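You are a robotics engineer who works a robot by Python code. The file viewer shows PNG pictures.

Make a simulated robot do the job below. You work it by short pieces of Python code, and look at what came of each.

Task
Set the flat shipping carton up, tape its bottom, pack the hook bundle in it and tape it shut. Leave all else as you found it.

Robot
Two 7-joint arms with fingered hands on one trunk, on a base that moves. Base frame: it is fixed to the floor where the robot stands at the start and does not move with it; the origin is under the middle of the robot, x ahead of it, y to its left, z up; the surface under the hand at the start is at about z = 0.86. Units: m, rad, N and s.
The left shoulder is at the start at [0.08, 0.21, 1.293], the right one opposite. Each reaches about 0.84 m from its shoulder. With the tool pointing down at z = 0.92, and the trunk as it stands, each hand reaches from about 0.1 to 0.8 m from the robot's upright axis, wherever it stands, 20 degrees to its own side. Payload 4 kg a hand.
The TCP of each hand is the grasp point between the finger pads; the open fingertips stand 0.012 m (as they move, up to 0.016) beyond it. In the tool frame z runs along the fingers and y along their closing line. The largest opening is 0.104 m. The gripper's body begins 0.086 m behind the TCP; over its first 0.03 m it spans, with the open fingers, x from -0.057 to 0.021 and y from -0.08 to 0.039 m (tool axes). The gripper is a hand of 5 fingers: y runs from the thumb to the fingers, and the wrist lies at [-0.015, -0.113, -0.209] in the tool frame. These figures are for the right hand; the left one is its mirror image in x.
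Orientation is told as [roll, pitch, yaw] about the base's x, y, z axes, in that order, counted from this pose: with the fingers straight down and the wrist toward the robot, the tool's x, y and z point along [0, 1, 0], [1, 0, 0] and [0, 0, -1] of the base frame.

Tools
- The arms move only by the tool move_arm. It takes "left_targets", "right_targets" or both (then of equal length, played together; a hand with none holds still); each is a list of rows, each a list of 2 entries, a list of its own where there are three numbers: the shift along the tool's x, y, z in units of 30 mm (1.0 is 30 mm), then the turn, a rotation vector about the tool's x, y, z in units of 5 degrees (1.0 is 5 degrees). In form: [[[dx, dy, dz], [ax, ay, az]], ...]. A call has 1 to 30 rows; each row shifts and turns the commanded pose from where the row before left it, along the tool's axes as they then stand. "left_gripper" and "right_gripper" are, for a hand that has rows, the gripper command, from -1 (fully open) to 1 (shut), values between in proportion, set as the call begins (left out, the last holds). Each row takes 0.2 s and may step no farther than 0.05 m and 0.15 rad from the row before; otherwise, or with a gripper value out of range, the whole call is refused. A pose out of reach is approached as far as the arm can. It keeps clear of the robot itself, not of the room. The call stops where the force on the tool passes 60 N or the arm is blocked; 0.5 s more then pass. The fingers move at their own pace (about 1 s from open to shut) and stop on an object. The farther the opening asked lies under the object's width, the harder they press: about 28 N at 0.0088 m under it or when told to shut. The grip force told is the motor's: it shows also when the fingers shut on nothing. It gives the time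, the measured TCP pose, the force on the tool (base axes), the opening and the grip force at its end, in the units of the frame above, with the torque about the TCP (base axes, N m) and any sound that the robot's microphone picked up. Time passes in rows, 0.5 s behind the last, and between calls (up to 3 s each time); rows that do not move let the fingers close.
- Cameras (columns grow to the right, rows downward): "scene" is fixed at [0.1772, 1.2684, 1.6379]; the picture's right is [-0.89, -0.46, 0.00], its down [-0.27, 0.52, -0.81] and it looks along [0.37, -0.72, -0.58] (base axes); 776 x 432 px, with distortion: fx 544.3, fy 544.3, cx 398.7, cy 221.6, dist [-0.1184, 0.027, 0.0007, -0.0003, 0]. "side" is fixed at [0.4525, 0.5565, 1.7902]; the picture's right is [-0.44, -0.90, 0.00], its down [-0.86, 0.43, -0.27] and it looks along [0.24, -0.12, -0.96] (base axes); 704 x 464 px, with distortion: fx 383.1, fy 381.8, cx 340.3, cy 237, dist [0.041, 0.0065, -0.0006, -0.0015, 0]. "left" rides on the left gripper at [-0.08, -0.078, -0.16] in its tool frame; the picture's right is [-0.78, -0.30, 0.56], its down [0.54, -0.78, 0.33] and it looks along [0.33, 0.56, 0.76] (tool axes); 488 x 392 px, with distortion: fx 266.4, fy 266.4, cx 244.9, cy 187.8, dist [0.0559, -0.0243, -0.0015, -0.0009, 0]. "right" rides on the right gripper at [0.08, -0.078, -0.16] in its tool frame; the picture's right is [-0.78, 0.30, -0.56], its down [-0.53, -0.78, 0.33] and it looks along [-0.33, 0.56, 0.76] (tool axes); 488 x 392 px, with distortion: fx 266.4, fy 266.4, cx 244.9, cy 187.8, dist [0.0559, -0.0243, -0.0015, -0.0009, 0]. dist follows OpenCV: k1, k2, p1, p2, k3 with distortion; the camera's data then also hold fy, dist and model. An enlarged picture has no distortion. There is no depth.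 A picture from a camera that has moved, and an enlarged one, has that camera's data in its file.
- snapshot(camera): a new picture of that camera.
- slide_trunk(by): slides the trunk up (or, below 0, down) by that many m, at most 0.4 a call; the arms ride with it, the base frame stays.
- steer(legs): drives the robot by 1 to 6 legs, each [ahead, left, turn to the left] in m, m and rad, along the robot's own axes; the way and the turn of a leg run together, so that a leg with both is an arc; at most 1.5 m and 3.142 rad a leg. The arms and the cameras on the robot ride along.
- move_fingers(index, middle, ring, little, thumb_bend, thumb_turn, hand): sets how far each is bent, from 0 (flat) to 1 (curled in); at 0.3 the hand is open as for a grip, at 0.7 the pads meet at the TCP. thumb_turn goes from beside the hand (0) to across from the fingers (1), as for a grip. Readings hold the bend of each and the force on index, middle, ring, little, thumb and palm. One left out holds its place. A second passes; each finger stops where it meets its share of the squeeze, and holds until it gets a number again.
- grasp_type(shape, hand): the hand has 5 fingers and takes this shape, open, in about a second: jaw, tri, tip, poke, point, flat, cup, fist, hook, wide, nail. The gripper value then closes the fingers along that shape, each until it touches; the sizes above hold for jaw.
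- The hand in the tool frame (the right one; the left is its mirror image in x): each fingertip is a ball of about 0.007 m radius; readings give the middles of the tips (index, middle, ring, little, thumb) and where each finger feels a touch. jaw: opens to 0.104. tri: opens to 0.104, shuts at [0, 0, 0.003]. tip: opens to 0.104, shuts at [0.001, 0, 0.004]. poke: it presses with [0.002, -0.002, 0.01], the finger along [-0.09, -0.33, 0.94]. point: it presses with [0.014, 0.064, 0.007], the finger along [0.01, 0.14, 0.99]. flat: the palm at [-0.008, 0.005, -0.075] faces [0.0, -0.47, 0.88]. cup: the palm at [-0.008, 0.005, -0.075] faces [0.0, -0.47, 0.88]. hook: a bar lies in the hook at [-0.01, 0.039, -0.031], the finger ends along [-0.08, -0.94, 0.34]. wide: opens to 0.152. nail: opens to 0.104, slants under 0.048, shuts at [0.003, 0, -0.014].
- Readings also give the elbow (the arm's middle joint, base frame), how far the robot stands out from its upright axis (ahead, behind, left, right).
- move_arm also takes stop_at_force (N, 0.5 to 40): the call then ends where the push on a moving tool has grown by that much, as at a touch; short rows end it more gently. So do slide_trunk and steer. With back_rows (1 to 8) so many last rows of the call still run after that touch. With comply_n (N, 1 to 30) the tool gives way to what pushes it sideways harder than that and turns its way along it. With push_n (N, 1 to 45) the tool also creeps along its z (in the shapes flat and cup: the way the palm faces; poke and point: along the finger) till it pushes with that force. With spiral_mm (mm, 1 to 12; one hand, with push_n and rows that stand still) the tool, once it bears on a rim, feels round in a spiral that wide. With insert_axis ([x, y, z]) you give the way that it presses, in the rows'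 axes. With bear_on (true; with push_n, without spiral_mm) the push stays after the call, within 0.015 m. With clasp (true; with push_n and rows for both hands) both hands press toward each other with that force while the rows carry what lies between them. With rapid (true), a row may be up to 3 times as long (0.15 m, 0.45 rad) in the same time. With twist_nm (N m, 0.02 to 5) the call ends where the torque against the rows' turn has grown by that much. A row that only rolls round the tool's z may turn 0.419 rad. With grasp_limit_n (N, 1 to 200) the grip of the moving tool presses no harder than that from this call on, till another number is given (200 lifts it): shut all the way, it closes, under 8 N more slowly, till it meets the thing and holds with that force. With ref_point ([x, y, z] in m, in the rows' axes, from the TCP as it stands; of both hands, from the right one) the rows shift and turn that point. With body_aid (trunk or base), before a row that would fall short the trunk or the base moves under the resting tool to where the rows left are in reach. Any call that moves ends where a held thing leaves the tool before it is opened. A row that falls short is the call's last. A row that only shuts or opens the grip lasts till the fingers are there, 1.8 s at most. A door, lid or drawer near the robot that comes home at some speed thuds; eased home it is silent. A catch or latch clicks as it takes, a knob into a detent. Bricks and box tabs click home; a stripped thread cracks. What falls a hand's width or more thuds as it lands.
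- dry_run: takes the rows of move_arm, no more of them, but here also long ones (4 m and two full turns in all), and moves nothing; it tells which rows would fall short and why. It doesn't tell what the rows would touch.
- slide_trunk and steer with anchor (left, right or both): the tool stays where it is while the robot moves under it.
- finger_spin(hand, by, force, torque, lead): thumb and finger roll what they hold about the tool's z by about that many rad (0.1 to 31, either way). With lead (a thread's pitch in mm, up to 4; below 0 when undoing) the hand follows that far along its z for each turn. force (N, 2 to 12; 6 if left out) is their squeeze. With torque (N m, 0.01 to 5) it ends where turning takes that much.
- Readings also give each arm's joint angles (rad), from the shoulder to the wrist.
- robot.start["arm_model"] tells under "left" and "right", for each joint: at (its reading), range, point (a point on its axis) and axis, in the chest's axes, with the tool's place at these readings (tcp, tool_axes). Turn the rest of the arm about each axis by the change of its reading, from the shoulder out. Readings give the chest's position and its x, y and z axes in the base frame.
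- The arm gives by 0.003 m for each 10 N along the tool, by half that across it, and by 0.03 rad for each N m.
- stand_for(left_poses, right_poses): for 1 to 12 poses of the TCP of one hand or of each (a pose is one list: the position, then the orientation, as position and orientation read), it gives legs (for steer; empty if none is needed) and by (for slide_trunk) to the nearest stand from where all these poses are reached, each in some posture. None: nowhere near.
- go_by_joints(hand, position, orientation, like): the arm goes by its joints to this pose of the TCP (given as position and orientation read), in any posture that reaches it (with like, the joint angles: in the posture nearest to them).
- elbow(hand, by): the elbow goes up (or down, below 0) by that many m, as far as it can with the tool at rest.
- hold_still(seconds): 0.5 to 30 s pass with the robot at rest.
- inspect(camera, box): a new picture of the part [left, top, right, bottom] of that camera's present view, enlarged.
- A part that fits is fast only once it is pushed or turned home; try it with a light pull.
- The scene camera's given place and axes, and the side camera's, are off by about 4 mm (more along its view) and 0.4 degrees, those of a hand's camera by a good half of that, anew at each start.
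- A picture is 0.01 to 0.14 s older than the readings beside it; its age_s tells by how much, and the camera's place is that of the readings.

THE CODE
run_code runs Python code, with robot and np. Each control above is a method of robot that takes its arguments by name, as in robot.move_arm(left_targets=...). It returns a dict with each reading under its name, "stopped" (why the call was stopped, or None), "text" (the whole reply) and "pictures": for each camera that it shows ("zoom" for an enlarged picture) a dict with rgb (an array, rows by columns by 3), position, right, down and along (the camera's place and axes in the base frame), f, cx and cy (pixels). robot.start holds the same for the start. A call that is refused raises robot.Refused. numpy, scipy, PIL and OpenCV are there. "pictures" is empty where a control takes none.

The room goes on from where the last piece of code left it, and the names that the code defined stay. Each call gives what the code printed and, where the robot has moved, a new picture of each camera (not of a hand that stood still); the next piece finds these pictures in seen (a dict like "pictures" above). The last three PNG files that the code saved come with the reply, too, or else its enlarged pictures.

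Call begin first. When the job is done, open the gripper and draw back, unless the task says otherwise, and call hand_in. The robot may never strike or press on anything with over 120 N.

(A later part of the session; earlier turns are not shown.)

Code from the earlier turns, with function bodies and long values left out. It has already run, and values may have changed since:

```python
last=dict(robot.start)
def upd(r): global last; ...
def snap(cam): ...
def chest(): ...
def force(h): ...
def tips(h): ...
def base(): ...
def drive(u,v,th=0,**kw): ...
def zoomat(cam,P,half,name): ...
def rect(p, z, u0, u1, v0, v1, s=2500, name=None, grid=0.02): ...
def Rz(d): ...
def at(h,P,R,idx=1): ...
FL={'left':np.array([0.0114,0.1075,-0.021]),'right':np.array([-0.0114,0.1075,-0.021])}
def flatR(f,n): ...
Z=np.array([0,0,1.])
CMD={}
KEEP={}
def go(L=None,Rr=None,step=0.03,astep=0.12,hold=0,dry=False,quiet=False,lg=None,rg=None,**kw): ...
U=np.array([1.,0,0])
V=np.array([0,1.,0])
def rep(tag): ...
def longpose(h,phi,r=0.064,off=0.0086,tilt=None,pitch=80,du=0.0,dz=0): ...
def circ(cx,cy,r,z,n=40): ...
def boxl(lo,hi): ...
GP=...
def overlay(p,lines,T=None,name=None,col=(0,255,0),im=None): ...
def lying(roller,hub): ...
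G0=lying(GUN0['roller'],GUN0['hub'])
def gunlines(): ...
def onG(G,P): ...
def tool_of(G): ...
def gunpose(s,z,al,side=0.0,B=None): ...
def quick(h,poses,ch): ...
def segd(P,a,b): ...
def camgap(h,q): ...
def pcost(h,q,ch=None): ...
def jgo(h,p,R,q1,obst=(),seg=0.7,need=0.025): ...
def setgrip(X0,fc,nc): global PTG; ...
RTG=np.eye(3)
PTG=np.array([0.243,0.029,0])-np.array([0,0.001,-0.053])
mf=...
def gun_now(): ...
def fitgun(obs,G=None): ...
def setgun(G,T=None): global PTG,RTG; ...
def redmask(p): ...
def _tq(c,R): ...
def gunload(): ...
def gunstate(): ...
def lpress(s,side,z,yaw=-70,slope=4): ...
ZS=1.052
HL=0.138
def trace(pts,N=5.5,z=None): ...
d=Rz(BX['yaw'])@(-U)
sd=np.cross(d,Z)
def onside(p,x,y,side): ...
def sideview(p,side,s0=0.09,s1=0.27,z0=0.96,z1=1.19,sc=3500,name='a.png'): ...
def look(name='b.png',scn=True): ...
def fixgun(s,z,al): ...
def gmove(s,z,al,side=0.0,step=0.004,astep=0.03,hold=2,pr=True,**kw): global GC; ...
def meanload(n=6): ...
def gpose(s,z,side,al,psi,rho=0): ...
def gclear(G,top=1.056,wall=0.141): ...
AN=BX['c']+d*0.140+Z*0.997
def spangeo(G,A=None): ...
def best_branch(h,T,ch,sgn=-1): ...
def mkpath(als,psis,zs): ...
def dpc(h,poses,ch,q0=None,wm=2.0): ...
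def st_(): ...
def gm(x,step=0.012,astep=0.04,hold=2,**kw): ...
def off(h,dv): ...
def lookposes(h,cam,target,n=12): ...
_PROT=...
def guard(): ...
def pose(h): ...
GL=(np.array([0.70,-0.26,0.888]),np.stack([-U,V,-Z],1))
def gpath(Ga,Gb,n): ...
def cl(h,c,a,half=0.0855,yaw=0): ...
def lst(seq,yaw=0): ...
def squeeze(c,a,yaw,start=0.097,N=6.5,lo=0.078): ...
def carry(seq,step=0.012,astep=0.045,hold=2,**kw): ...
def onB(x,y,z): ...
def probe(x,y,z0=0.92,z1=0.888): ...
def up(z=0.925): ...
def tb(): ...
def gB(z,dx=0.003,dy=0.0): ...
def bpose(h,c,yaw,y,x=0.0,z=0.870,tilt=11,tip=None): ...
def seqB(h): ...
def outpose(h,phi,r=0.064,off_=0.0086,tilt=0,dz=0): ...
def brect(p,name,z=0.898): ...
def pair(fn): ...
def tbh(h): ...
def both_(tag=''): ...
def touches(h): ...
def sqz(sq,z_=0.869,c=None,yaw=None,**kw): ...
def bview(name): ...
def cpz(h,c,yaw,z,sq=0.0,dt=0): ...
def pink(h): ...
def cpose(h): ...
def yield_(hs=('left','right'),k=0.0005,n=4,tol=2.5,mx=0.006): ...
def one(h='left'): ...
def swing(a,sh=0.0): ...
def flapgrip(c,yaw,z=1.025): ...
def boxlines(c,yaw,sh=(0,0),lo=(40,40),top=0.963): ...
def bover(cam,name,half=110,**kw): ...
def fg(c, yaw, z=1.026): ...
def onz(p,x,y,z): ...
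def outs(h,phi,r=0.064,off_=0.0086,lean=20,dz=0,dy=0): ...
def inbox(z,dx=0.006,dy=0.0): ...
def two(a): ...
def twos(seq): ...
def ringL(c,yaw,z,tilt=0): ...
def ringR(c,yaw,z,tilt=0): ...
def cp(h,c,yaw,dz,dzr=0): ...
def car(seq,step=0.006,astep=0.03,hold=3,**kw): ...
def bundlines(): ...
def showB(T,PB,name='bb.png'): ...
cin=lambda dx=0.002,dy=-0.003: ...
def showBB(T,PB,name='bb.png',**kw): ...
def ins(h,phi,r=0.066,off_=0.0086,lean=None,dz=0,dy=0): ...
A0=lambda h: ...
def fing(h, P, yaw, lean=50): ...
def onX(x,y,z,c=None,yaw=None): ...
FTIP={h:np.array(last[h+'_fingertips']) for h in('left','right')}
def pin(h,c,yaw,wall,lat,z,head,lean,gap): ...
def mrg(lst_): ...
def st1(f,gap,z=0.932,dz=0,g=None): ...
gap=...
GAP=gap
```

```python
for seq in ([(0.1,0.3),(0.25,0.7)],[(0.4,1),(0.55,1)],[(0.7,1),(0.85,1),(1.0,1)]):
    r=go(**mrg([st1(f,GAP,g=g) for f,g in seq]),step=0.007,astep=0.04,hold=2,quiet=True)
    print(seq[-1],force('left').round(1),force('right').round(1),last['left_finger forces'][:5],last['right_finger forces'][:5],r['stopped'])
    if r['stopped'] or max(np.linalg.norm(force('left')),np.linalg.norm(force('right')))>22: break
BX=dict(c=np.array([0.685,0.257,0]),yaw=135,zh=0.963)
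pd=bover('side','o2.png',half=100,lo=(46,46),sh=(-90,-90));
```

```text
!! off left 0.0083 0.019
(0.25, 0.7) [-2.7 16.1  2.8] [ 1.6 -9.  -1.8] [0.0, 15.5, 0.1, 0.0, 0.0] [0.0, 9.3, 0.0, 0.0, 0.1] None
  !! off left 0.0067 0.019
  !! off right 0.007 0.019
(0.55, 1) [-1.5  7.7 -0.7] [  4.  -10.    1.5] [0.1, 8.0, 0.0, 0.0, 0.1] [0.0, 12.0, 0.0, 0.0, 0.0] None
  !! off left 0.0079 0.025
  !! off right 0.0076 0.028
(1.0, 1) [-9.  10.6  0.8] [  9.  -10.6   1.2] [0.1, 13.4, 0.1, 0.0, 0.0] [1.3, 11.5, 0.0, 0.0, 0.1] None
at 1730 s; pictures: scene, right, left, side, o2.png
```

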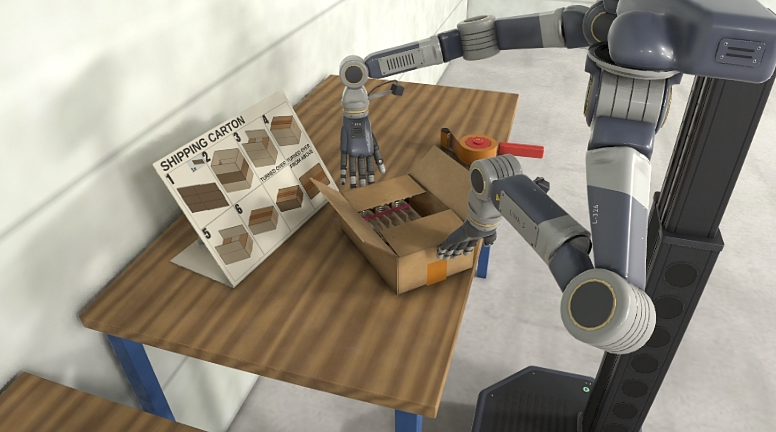

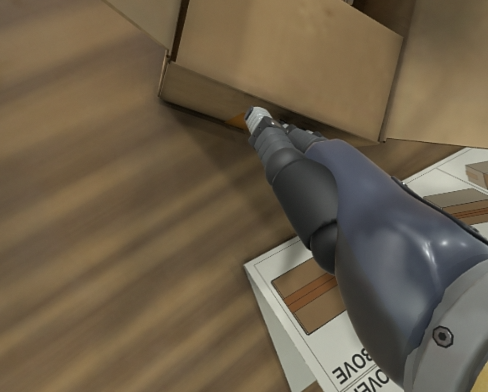

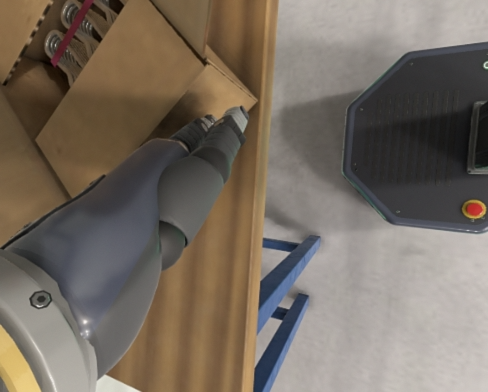

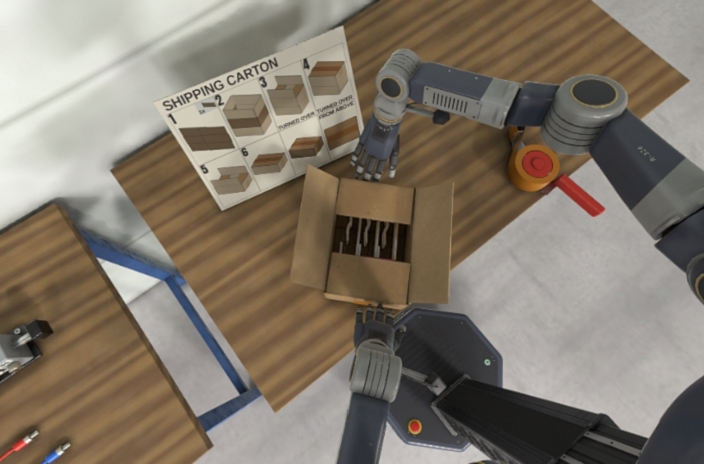

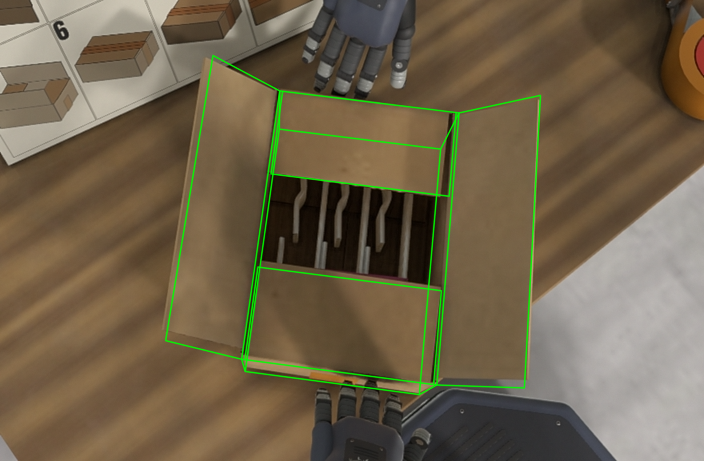

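```python
r=go(**st1(1,0.012),step=0.005,quiet=True); KEEP['left']=KEEP['right']=False
BX=dict(c=np.array([0.6865,0.2555,0]),yaw=135,zh=0.963)
def st2(f,gap,z=0.908,dz=0,c1=(0.688,0.25)):
    yaw=135+f*45; c=np.array([0.6865,0.2555])*(1-f)+f*np.array(c1)
    return dict(L=pin('left',c,yaw,'-y',0.06,z+dz,-116+f*26,60,gap),Rr=pin('right',c,yaw,'+y',-0.05,z+dz,55+f*33,60,gap))
W2=mrg([st1(1,0.012,dz=0.15),st2(0,0.095,dz=0.17),st2(0,0.095,dz=0.01),st2(0,0.012)])
go(**mrg([st1(1,0.012,dz=0.15),st2(0,0.095,dz=0.17),st2(0,0.095,dz=0.01),st2(0,0.012),st2(0.5,0),st2(1,0)]),dry=True)
print([p.round(3) for p,R in W2['L']],[p.round(3) for p,R in W2['Rr']])
for h,k in(('left','L'),('right','Rr')):
    t,Q=dpc(h,W2[k]+[st2(1,0)[k]],chest(),np.array(last[h+'_joint angles'])); print(t, None if Q is None else Q.round(2))
```

```text
['left hand would fall short: row 3, 4 (row 3: joint 4 at its end (1 is at the shoulder); short by 0.14 m and 0.0 rad; another posture of the arm reaches the last pose; with body_aid the robot looks for a place from which the rows are in reach)']
[array([0.478, 0.421, 1.103]), array([0.817, 0.536, 1.061]), array([0.817, 0.536, 0.901]), array([0.759, 0.478, 0.891])] [array([0.855, 0.07 , 1.112]), array([0.514, 0.002, 1.061]), array([0.514, 0.002, 0.901]), array([0.573, 0.06 , 0.891])]
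99 None
27.775980776630828 [[ 0.22  1.63 -1.72  0.62  1.9  -1.54 -1.61]
 [ 1.76  1.63 -1.98  2.32  1.65 -0.68 -0.55]
 [ 1.71  1.23 -2.41  1.97  1.22 -0.48 -0.63]
 [ 1.56  0.92 -2.21  1.87  0.98 -0.72 -0.44]
 [ 0.84  0.96 -1.57  1.1   1.64 -1.14 -1.41]]
at 1732 s; pictures: scene, right, left, side
```

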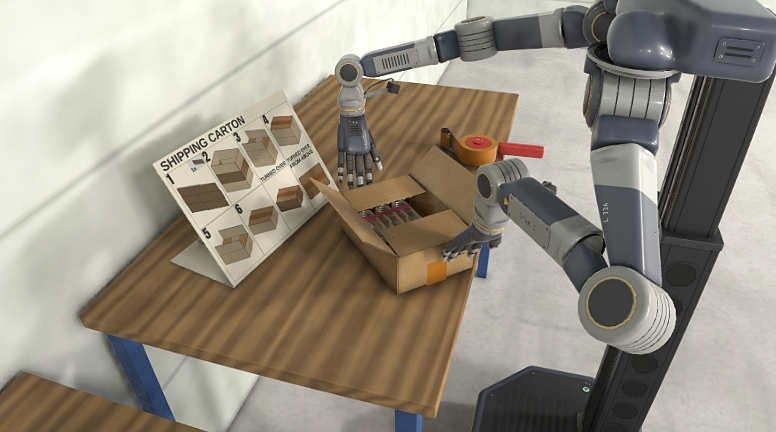

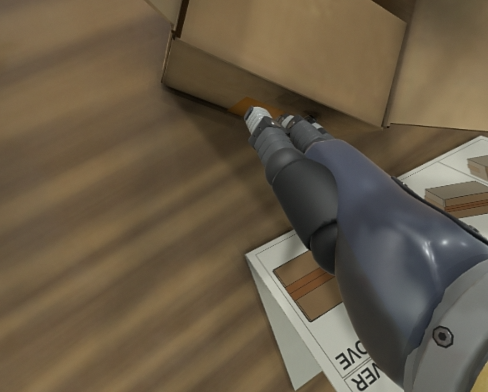

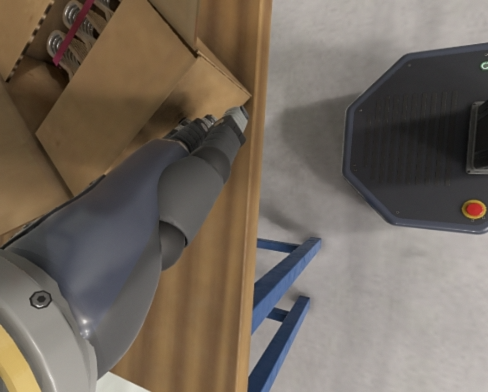

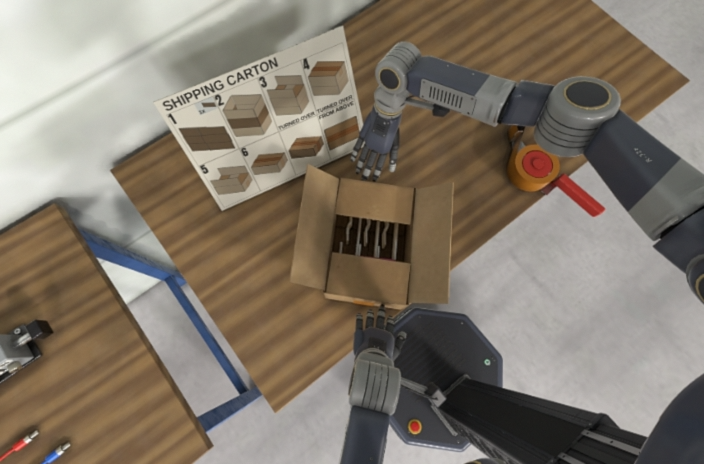

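```python
def st2(f,gap,z=0.908,dz=0,c1=(0.688,0.25)):
    yaw=135+f*45; c=np.array([0.6865,0.2555])*(1-f)+f*np.array(c1)
    return dict(L=pin('left',c,yaw,'-y',0.08,z+dz,-98+f*10,60,gap),Rr=pin('right',c,yaw,'+y',-0.07,z+dz,55+f*30,60,gap))
pl=st2(0,0.012)['L']
WL=[fing('left',(0.52,0.41,0.945),-62,45),fing('left',(0.58,0.50,0.93),-80,58),(pl[0]+np.array([0,0.10,0.005]),pl[1]),pl]
WR=[st1(1,0.012,dz=0.15)['Rr'],st2(0,0.085,dz=0.17)['Rr'],st2(0,0.085,dz=0.01)['Rr'],st2(0,0.012)['Rr']]
go(L=WL+[st2(f,0)['L'] for f in(.5,1)],Rr=WR+[st2(f,0)['Rr'] for f in(.5,1)],dry=True)
r=go(L=WL[:2],Rr=WR[:2],step=0.02)
```

```text
['every row is in reach']
L p [0.5489 0.6044 0.9153] o [ -0.4   3.7 -79.8] F [0.1 0.1 0.3] T [-0.   -0.02 -0.01] w 0.0 g 0.1 ff [0.0, 0.0, 0.1, 0.0, 0.1, 0.0]
R p [ 0.5361 -0.0051  1.0601] o [-0.3  1.8 55.5] F [ 0.   0.  -0.5] T [ 0.02 -0.   -0.05] w 0.0959 g 0.0 ff [0.0, 0.0, 0.0, 0.0, 0.0, 0.0]
stops so far 8, the hardest at 60 N
at 1737 s; pictures: scene, right, left, side
```

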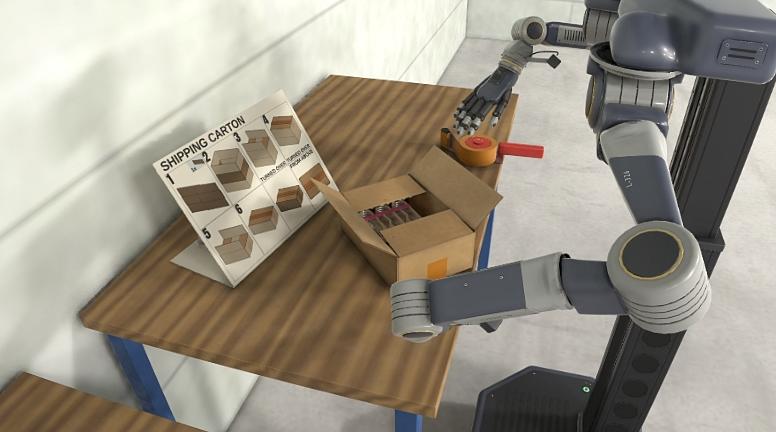

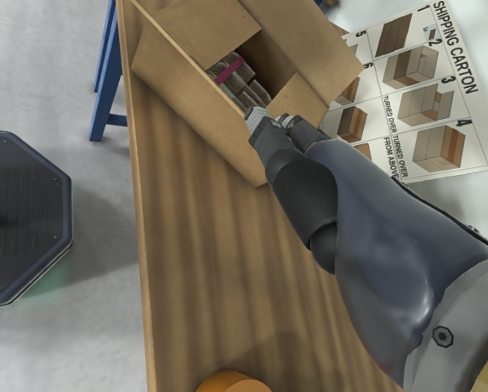

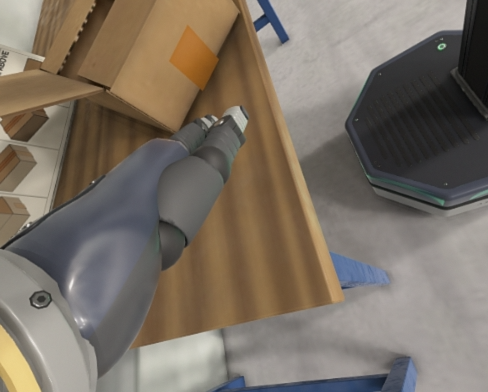

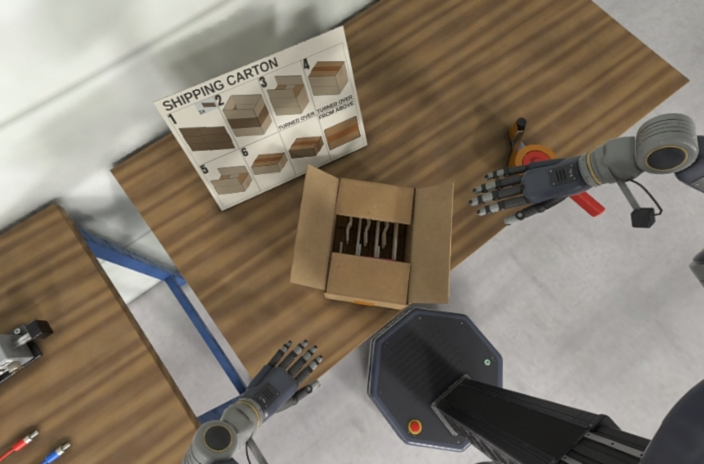

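```python
r=go(L=WL[2],Rr=WR[2],step=0.02,quiet=True)
r=go(L=WL[3],Rr=WR[3],step=0.012,quiet=True,stop_at_force=5); print(r['stopped'],last['left_finger forces'],last['right_finger forces'])
if not r['stopped']:
  KEEP['left']=KEEP['right']=True
  for gap in(0.003,0.0,-0.003,-0.005):
    r=go(**st2(0,gap),step=0.003,hold=3,quiet=True); print(gap,force('left').round(1),force('right').round(1),last['left_finger forces'][:5],last['right_finger forces'][:5])
    if (np.linalg.norm(force('left'))+np.linalg.norm(force('right')))/2>4.5: break
  GAP=gap
  for seq in ([0.15,0.3],[0.5,0.7],[0.85,1.0]):
    r=go(**mrg([st2(f,GAP) for f in seq]),step=0.007,astep=0.04,hold=2,quiet=True)
    print(seq[-1],force('left').round(1),force('right').round(1),last['left_finger forces'][:5],last['right_finger forces'][:5],r['stopped'])
    if r['stopped'] or max(np.linalg.norm(force('left')),np.linalg.norm(force('right')))>22: break
BX=dict(c=np.array([0.688,0.25,0]),yaw=0,zh=0.963)
pd=bover('side','o2.png',half=100,lo=(46,46),sh=(-90,-90));
```

```text
None [0.0, 0.0, 0.1, 0.0, 0.0, 0.0] [0.0, 0.1, 0.0, 0.1, 0.1, 0.0]
0.003 [ 1.6  2.1 -0.5] [ 0.2 -0.7  0.2] [3.6, 0.0, 0.0, 0.1, 0.1] [0.1, 0.0, 0.1, 0.2, 0.0]
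0.0 [ 3.6  4.8 -0.6] [-1.2 -0.9 -0.1] [6.2, 0.0, 0.0, 0.1, 0.0] [0.1, 1.0, 0.0, 0.1, 0.1]
-0.003 [5.1 7.3 0.7] [-4.2 -5.7  1.9] [8.7, 0.0, 0.0, 0.0, 0.0] [0.1, 6.8, 0.0, 0.0, 0.1]
0.3 [ 4.4  5.7 -2.1] [-2.9 -4.8  0.5] [6.9, 0.0, 0.0, 0.0, 0.0] [0.0, 6.2, 0.0, 0.0, 0.0] None
0.7 [ 3.1  6.2 -0.4] [-2.2 -6.1  0.4] [0.0, 6.5, 0.0, 0.1, 0.0] [0.0, 5.7, 0.0, 0.0, 0.0] None
1.0 [0.6 6.1 1. ] [-2.3 -4.9 -0.2] [0.0, 6.2, 0.0, 0.0, 0.0] [0.0, 5.3, 0.1, 0.1, 0.0] None
at 1756 s; pictures: scene, right, left, side, o2.png
```

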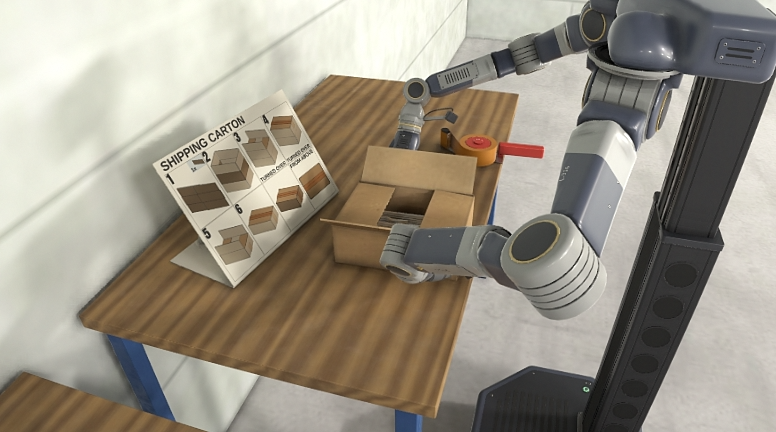

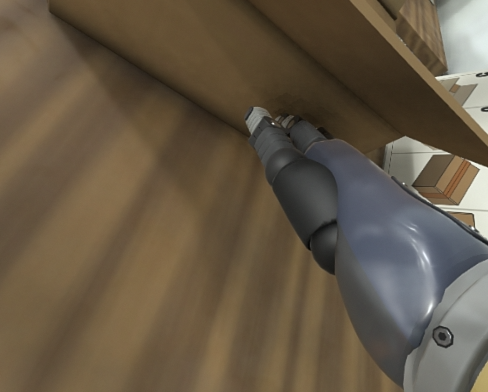

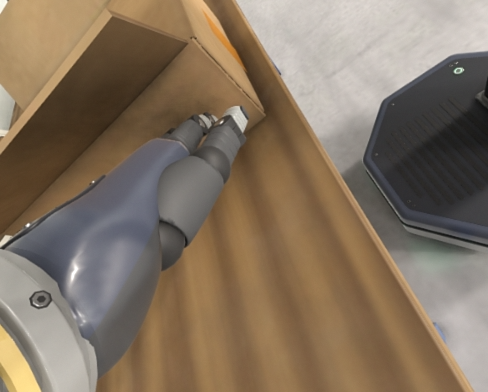

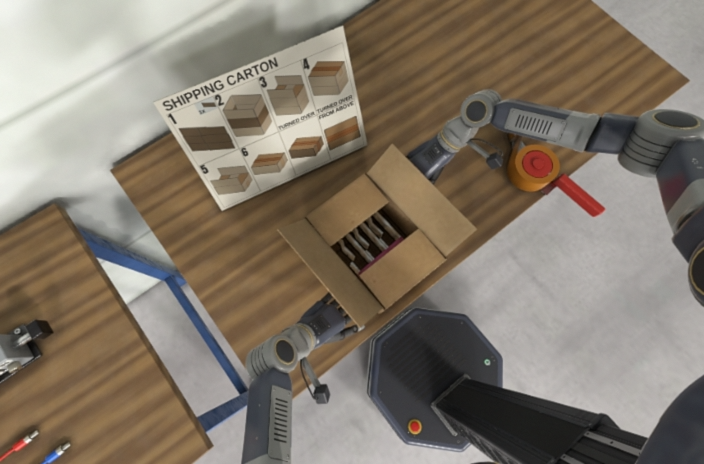

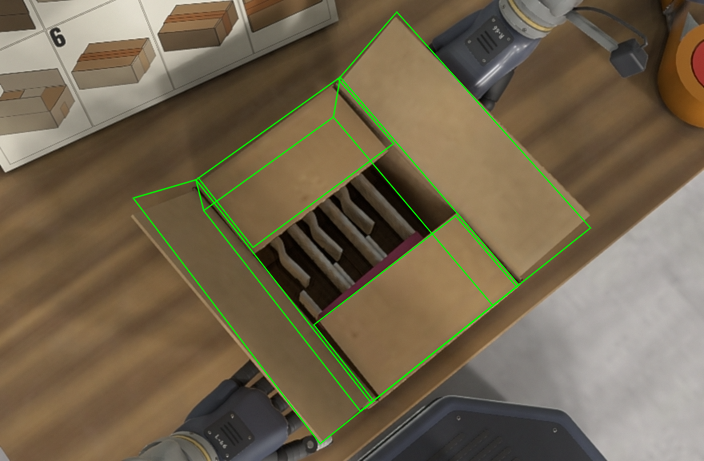

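```python
r=go(**mrg([st2(1,0.02),st2(1,0.10,dz=0.015)]),step=0.015,quiet=True); KEEP['left']=KEEP['right']=False
print('GC',GC,'ZS',ZS,'HL',HL,'GP',GP,'RTG',RTG,'PTG',PTG,'GL',GL,'G0',G0,'AN',AN,'d',d,'sd',sd, list(_PROT))
```

```text
GC [0.162, 1.026, 32, 0.0] ZS 1.052 HL 0.138 GP {'roller': array([ 0.    ,  0.    , -0.0265]), 'hub': array([ 0.1062,  0.0575, -0.029 ]), 'blade': array([ 0.0103,  0.0239, -0.025 ]), 'plate': array([0.182 , 0.0675, 0.026 ]), 'hend': array([0.295, 0.029, 0.   ]), 'blade2': array([0.0103, 0.0239, 0.025 ]), 'roller2': array([0.   , 0.   , 0.026]), 'plA': array([0.182 , 0.0675, 0.029 ]), 'plB': array([0.182 , 0.0106, 0.029 ])} RTG [[ 0.8804  0.4551  0.1335]
 [-0.4658  0.8827  0.0626]
 [-0.0893 -0.1173  0.9891]] PTG [0.2502 0.0297 0.0643] GL (array([ 0.7  , -0.26 ,  0.888]), array([[-1.,  0., -0.],
       [-0.,  1., -0.],
       [-0.,  0., -1.]])) G0 (array([ 0.886 , -0.1473,  0.888 ]), array([[-0.9875, -0.1576, -0.    ],
       [-0.1576,  0.9875, -0.    ],
       [ 0.    ,  0.    , -1.    ]])) AN [0.554  0.1962 0.997 ] d [-0.9997  0.0262  0.    ] sd [ 0.0262  0.9997 -0.    ] ['R0', 'TB', 'U', 'V', 'Z', 'S', 'TH', 'FT', 'FL', 'CAM', 'd', 'sd', 'D', 'AM', 'CORR', 'GP', 'WG', 'COMG', 'off', 'at', 'go', 'unit', 'force', 'tips', 'base', 'chest', 'hold']
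at 1759 s; pictures: scene, right, left, side
```

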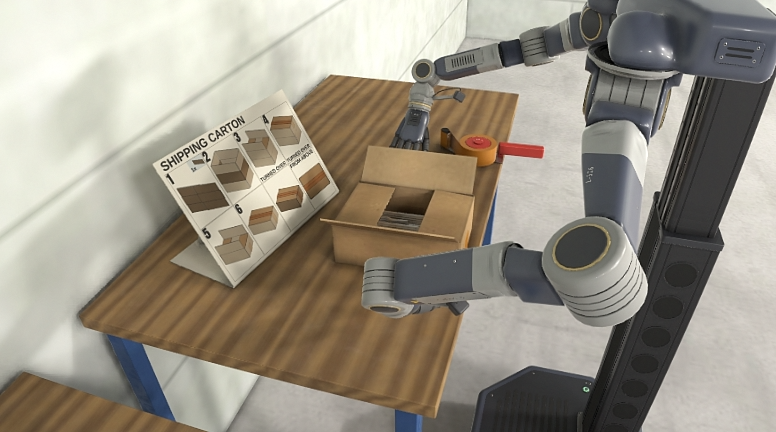

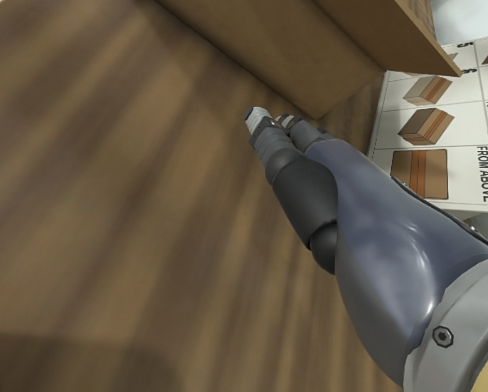

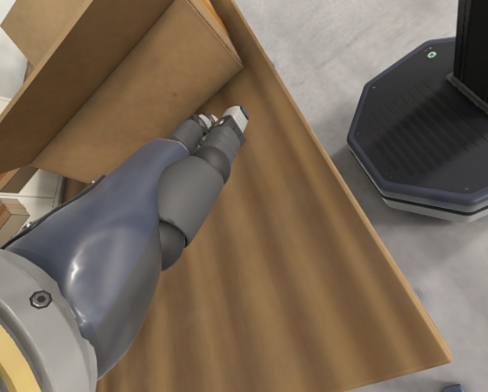

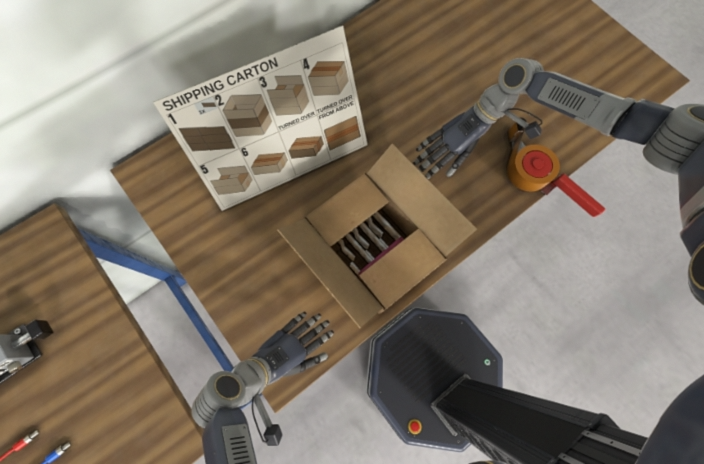

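```python
BX=dict(c=np.array([0.688,0.25,0]),yaw=1.5,zh=0.963)
def inl(h,phi,r=0.062,off_=0.0086,lean=None,dz=0,dy=0,dx=0.0):
    sg=1 if h=='left' else -1; t=np.radians(phi); Q=Rz(BX['yaw']); out=Q@(sg*V)
    l=np.radians(np.interp(phi,[-50,0,60,90],[50,35,35,38]) if lean is None else lean)
    y_=0.091-r*np.sin(t)+off_*np.cos(t)+dy; z_=BX['zh']+0.003+r*np.cos(t)+off_*np.sin(t)+dz
    return at(h,BX['c']+out*y_+Z*z_+Q@U*(dx-0.005),flatR(-Z*np.cos(l)-out*np.sin(l),out*np.cos(l)-Z*np.sin(l)),FL[h])
hs=('left','right')
both2=lambda f:dict(L=f('left'),Rr=f('right'))
go(**both2(lambda h:[inl(h,-50,dy=0.05,dz=-0.03),inl(h,-50)]+[inl(h,a) for a in(0,45,90)]),dry=True)
r=go(**both2(lambda h:[inl(h,-50,dy=0.05,dz=-0.035),inl(h,-50,dy=0.01,dz=-0.008)]),step=0.012,quiet=True)
KEEP['left']=KEEP['right']=True
for seq in ([-45,-30,-15],[0,15,30],[45,60,72],[80,86]):
    r=go(**both2(lambda h:[inl(h,a) for a in seq]),step=0.008,astep=0.05,hold=2,quiet=True)
    print(seq[-1],force('left').round(1),force('right').round(1),r['stopped'],r.get('heard'))
    if r['stopped'] or max(np.linalg.norm(force('left')),np.linalg.norm(force('right')))>12: break
```

```text
['every row is in reach']
-15 [ 0.   1.6 -0.5] [ 0.5 -1.9 -1.3] None None
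30 [0.3 4.5 0. ] [-0.6 -3.3  0.7] None None
72 [-0.7  1.6  4.4] [-0.1 -2.6  3.8] None None
86 [-1.2  0.3  6.4] [ 1.1 -0.9  3.4] None None
at 1771 s; pictures: scene, right, left, side
```

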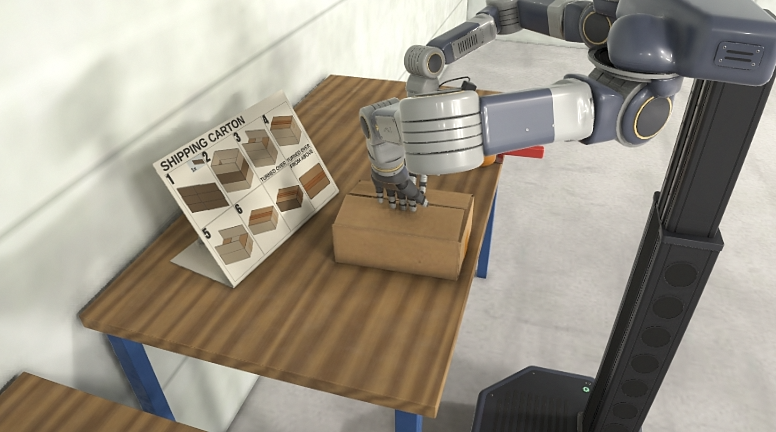

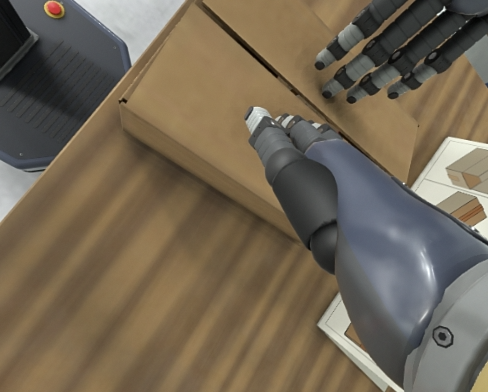

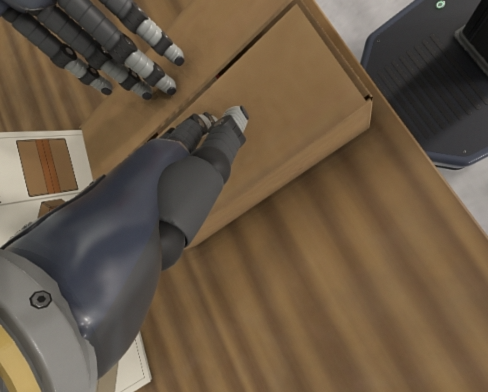

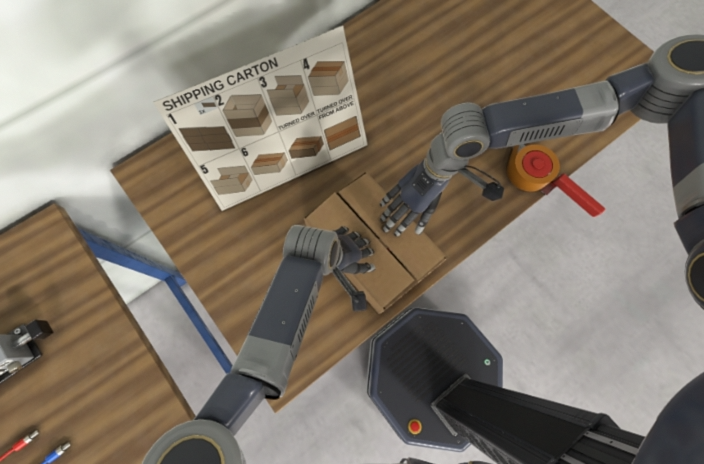

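```python
for a in (89,92,95):
    r=go(**both2(lambda h:inl(h,a)),step=0.003,hold=3,quiet=True)
    print(a,force('left').round(1),force('right').round(1),tips('left')[1],tips('right')[1])
    if min(force('left')[2],force('right')[2])>8 or max(force('left')[2],force('right')[2])>12: break
upd(robot.hold_still(seconds=30)); upd(robot.hold_still(seconds=30)); print(force('left').round(1),force('right').round(1),tips('left')[1],tips('right')[1])
pd=zoomat('side',BX['c']+Z*0.96,80,'o2.png')
rect(pd,0.967,0.53,0.85,0.13,0.37,2500,'r1.png')
ps=zoomat('scene',BX['c']+Z*0.93,65,'o1.png')
overlay(ps,boxlines(BX['c'],BX['yaw'],lo=(-90,-90),sh=(-90,-90),top=0.967),None,'o1.png')
rect(snap('right'),0.967,0.53,0.85,0.13,0.37,2500,'r2.png');
```

```text
89 [-0.1 -1.7  4.3] [0.2 0.3 4.7] [0.6844 0.2786 0.9815] [0.6824 0.2242 0.9813]
92 [-1.1 -1.6  5.1] [1.1 1.6 5.1] [0.6837 0.2782 0.9772] [0.681  0.2239 0.9777]
95 [ 0.3 -1.9  3.6] [-0.2  1.6  5. ] [0.6847 0.2793 0.9726] [0.6809 0.2233 0.9728]
[-0.  -0.1  2.9] [0.8 1.4 2.7] [0.6842 0.2801 0.9705] [0.6834 0.2213 0.9713]
at 1835 s; pictures: scene, right, left, side, r1.png, o1.png, r2.png
```

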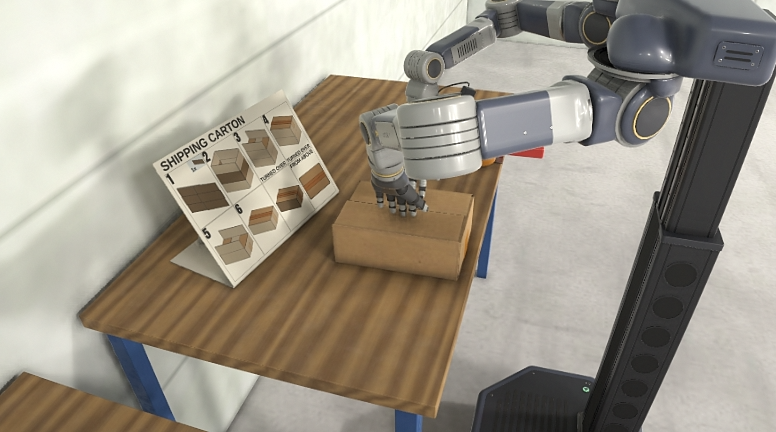

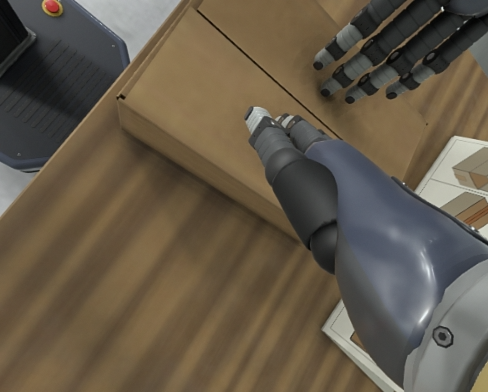

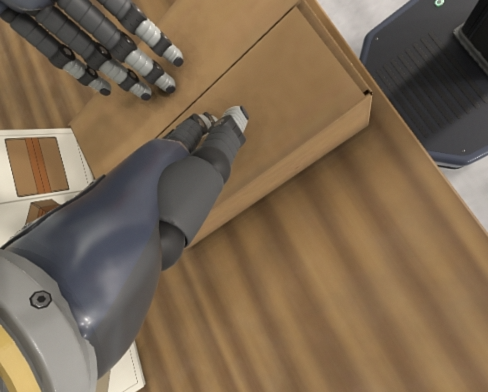

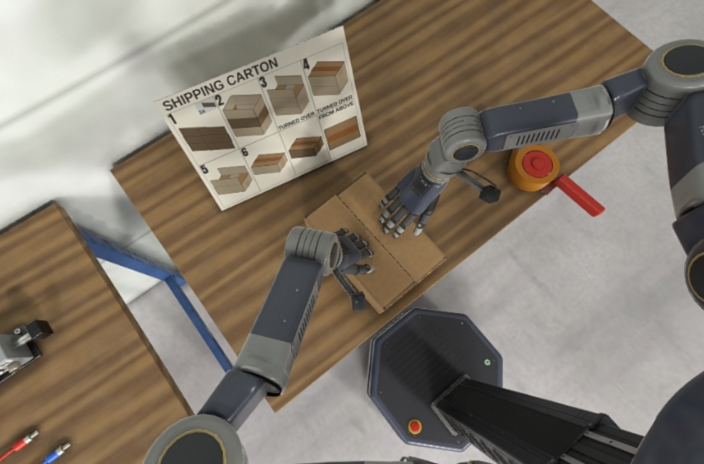

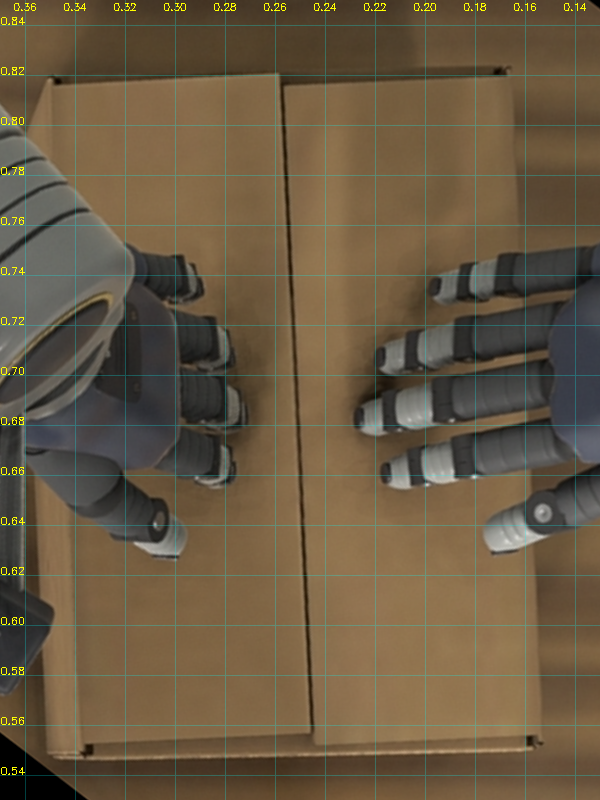

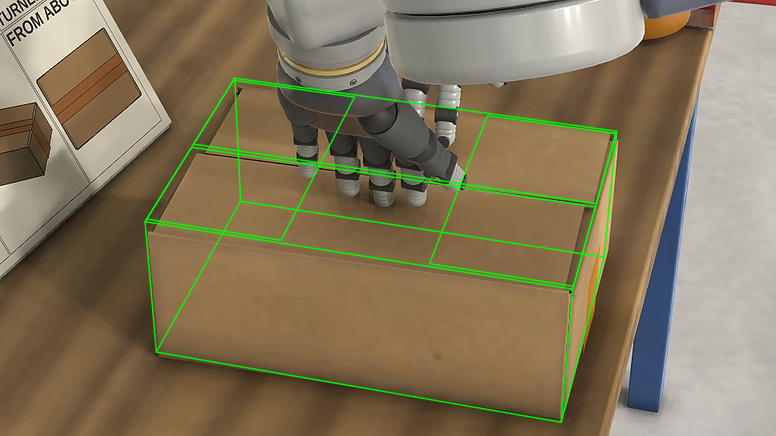

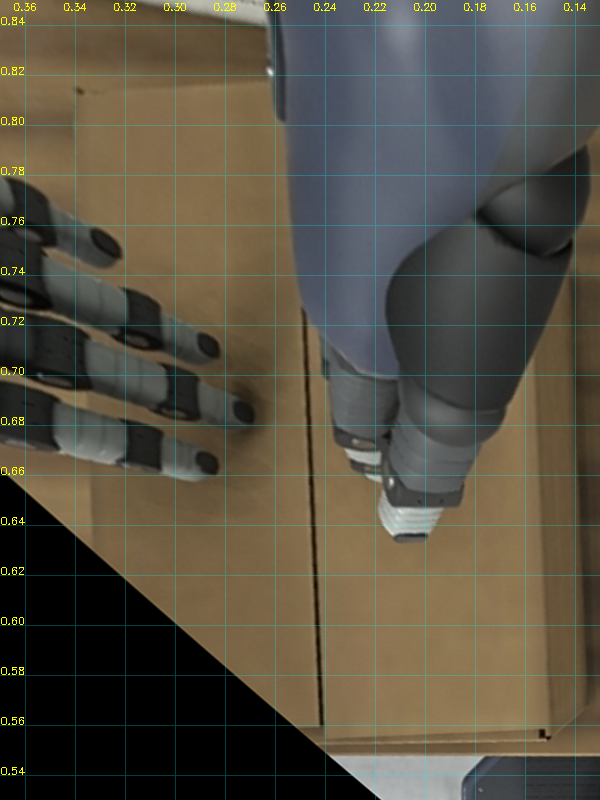

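```python
for a in (97,99,101,103):
    r=go(**both2(lambda h:inl(h,a)),step=0.003,hold=4,quiet=True)
    print(a,force('left').round(1),force('right').round(1),tips('left')[1],tips('right')[1])
    if min(force('left')[2],force('right')[2])>7 or max(force('left')[2],force('right')[2])>10: break
ALAST=a
upd(robot.hold_still(seconds=30)); print(force('left').round(1),force('right').round(1),tips('left')[1],tips('right')[1])
ps=zoomat('scene',BX['c']+Z*0.93,65,'o1.png')
```

```text
97 [-0.5 -0.6  3.3] [-0.  -0.6  3.9] [0.6839 0.28   0.9698] [0.6835 0.2195 0.9698]
99 [-0.2  0.5  6.5] [0.1 0.1 5.7] [0.6837 0.28   0.9689] [0.684  0.2212 0.97  ]
101 [-0.6  2.4 10.1] [-1.2 -1.4  9.2] [0.6831 0.2801 0.9691] [0.6814 0.223  0.9685]
[-0.2 -0.4  8.9] [-0.8  1.   7.8] [0.6847 0.2769 0.9691] [0.6812 0.2217 0.9692]
at 1869 s; pictures: scene, right, left, side, o1.png
```

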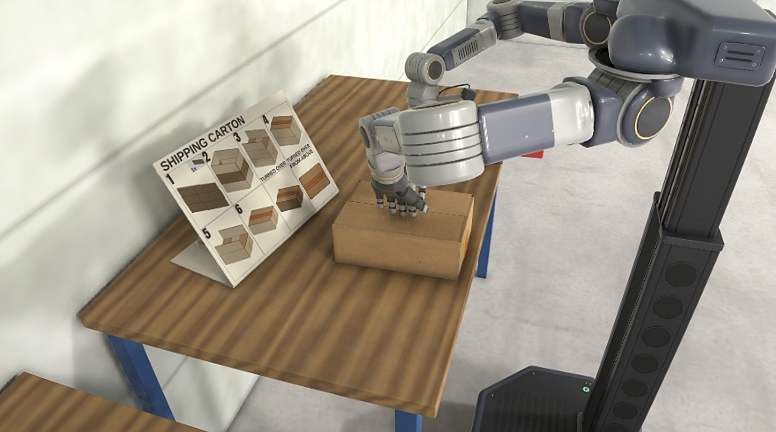

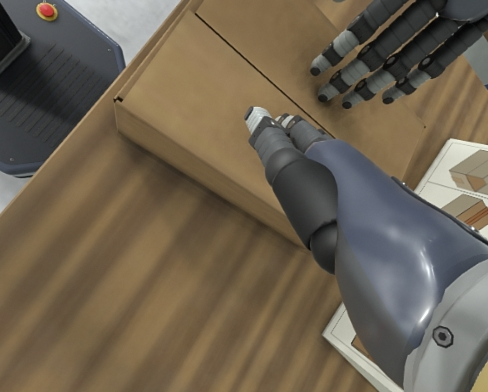

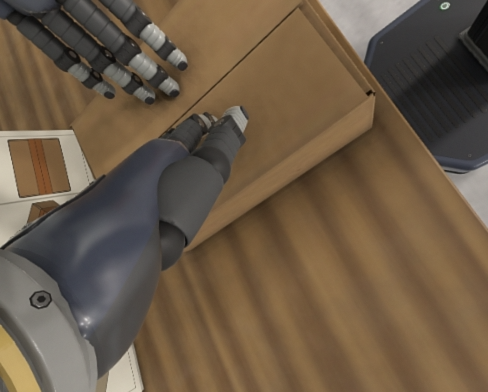

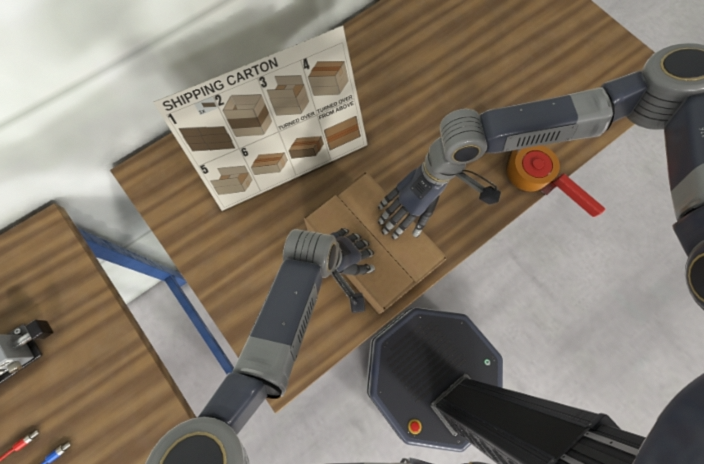

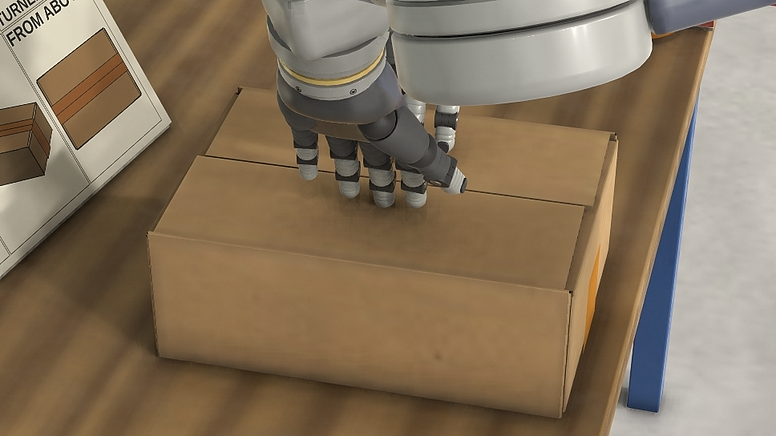

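```python
r=go(**both2(lambda h:[inl(h,a) for a in(90,75,58)]),step=0.006,hold=1,quiet=True); print(force('left').round(1),force('right').round(1))
KEEP['left']=KEEP['right']=False
r=go(**both2(lambda h:[inl(h,58,dz=0.05,dy=0.03),inl(h,58,dz=0.12,dy=0.12,lean=60)]),quiet=True)
BX=dict(c=np.array([0.686,0.250,0]),yaw=2.4,zh=0.959)
ZS=0.962
import linecache
print(mf.__code__.co_filename, gm.__code__.co_filename, inl.__code__.co_filename)
ks=[k for k in linecache.cache if k[:5]==mf.__code__.co_filename[:5]]; print(len(ks),ks[:3],ks[-3:])
bover('scene','o1.png',half=70,lo=(-65,-65),sh=(-90,-90),top=0.961);
```

```text
[-0.1  0.2  0.4] [-0.3  0.3  0.2]
code85 code128 code248
11 ['code8', 'code80', 'code81'] ['code87', 'code88', 'code89']
at 1874 s; pictures: scene, right, left, side, o1.png
```

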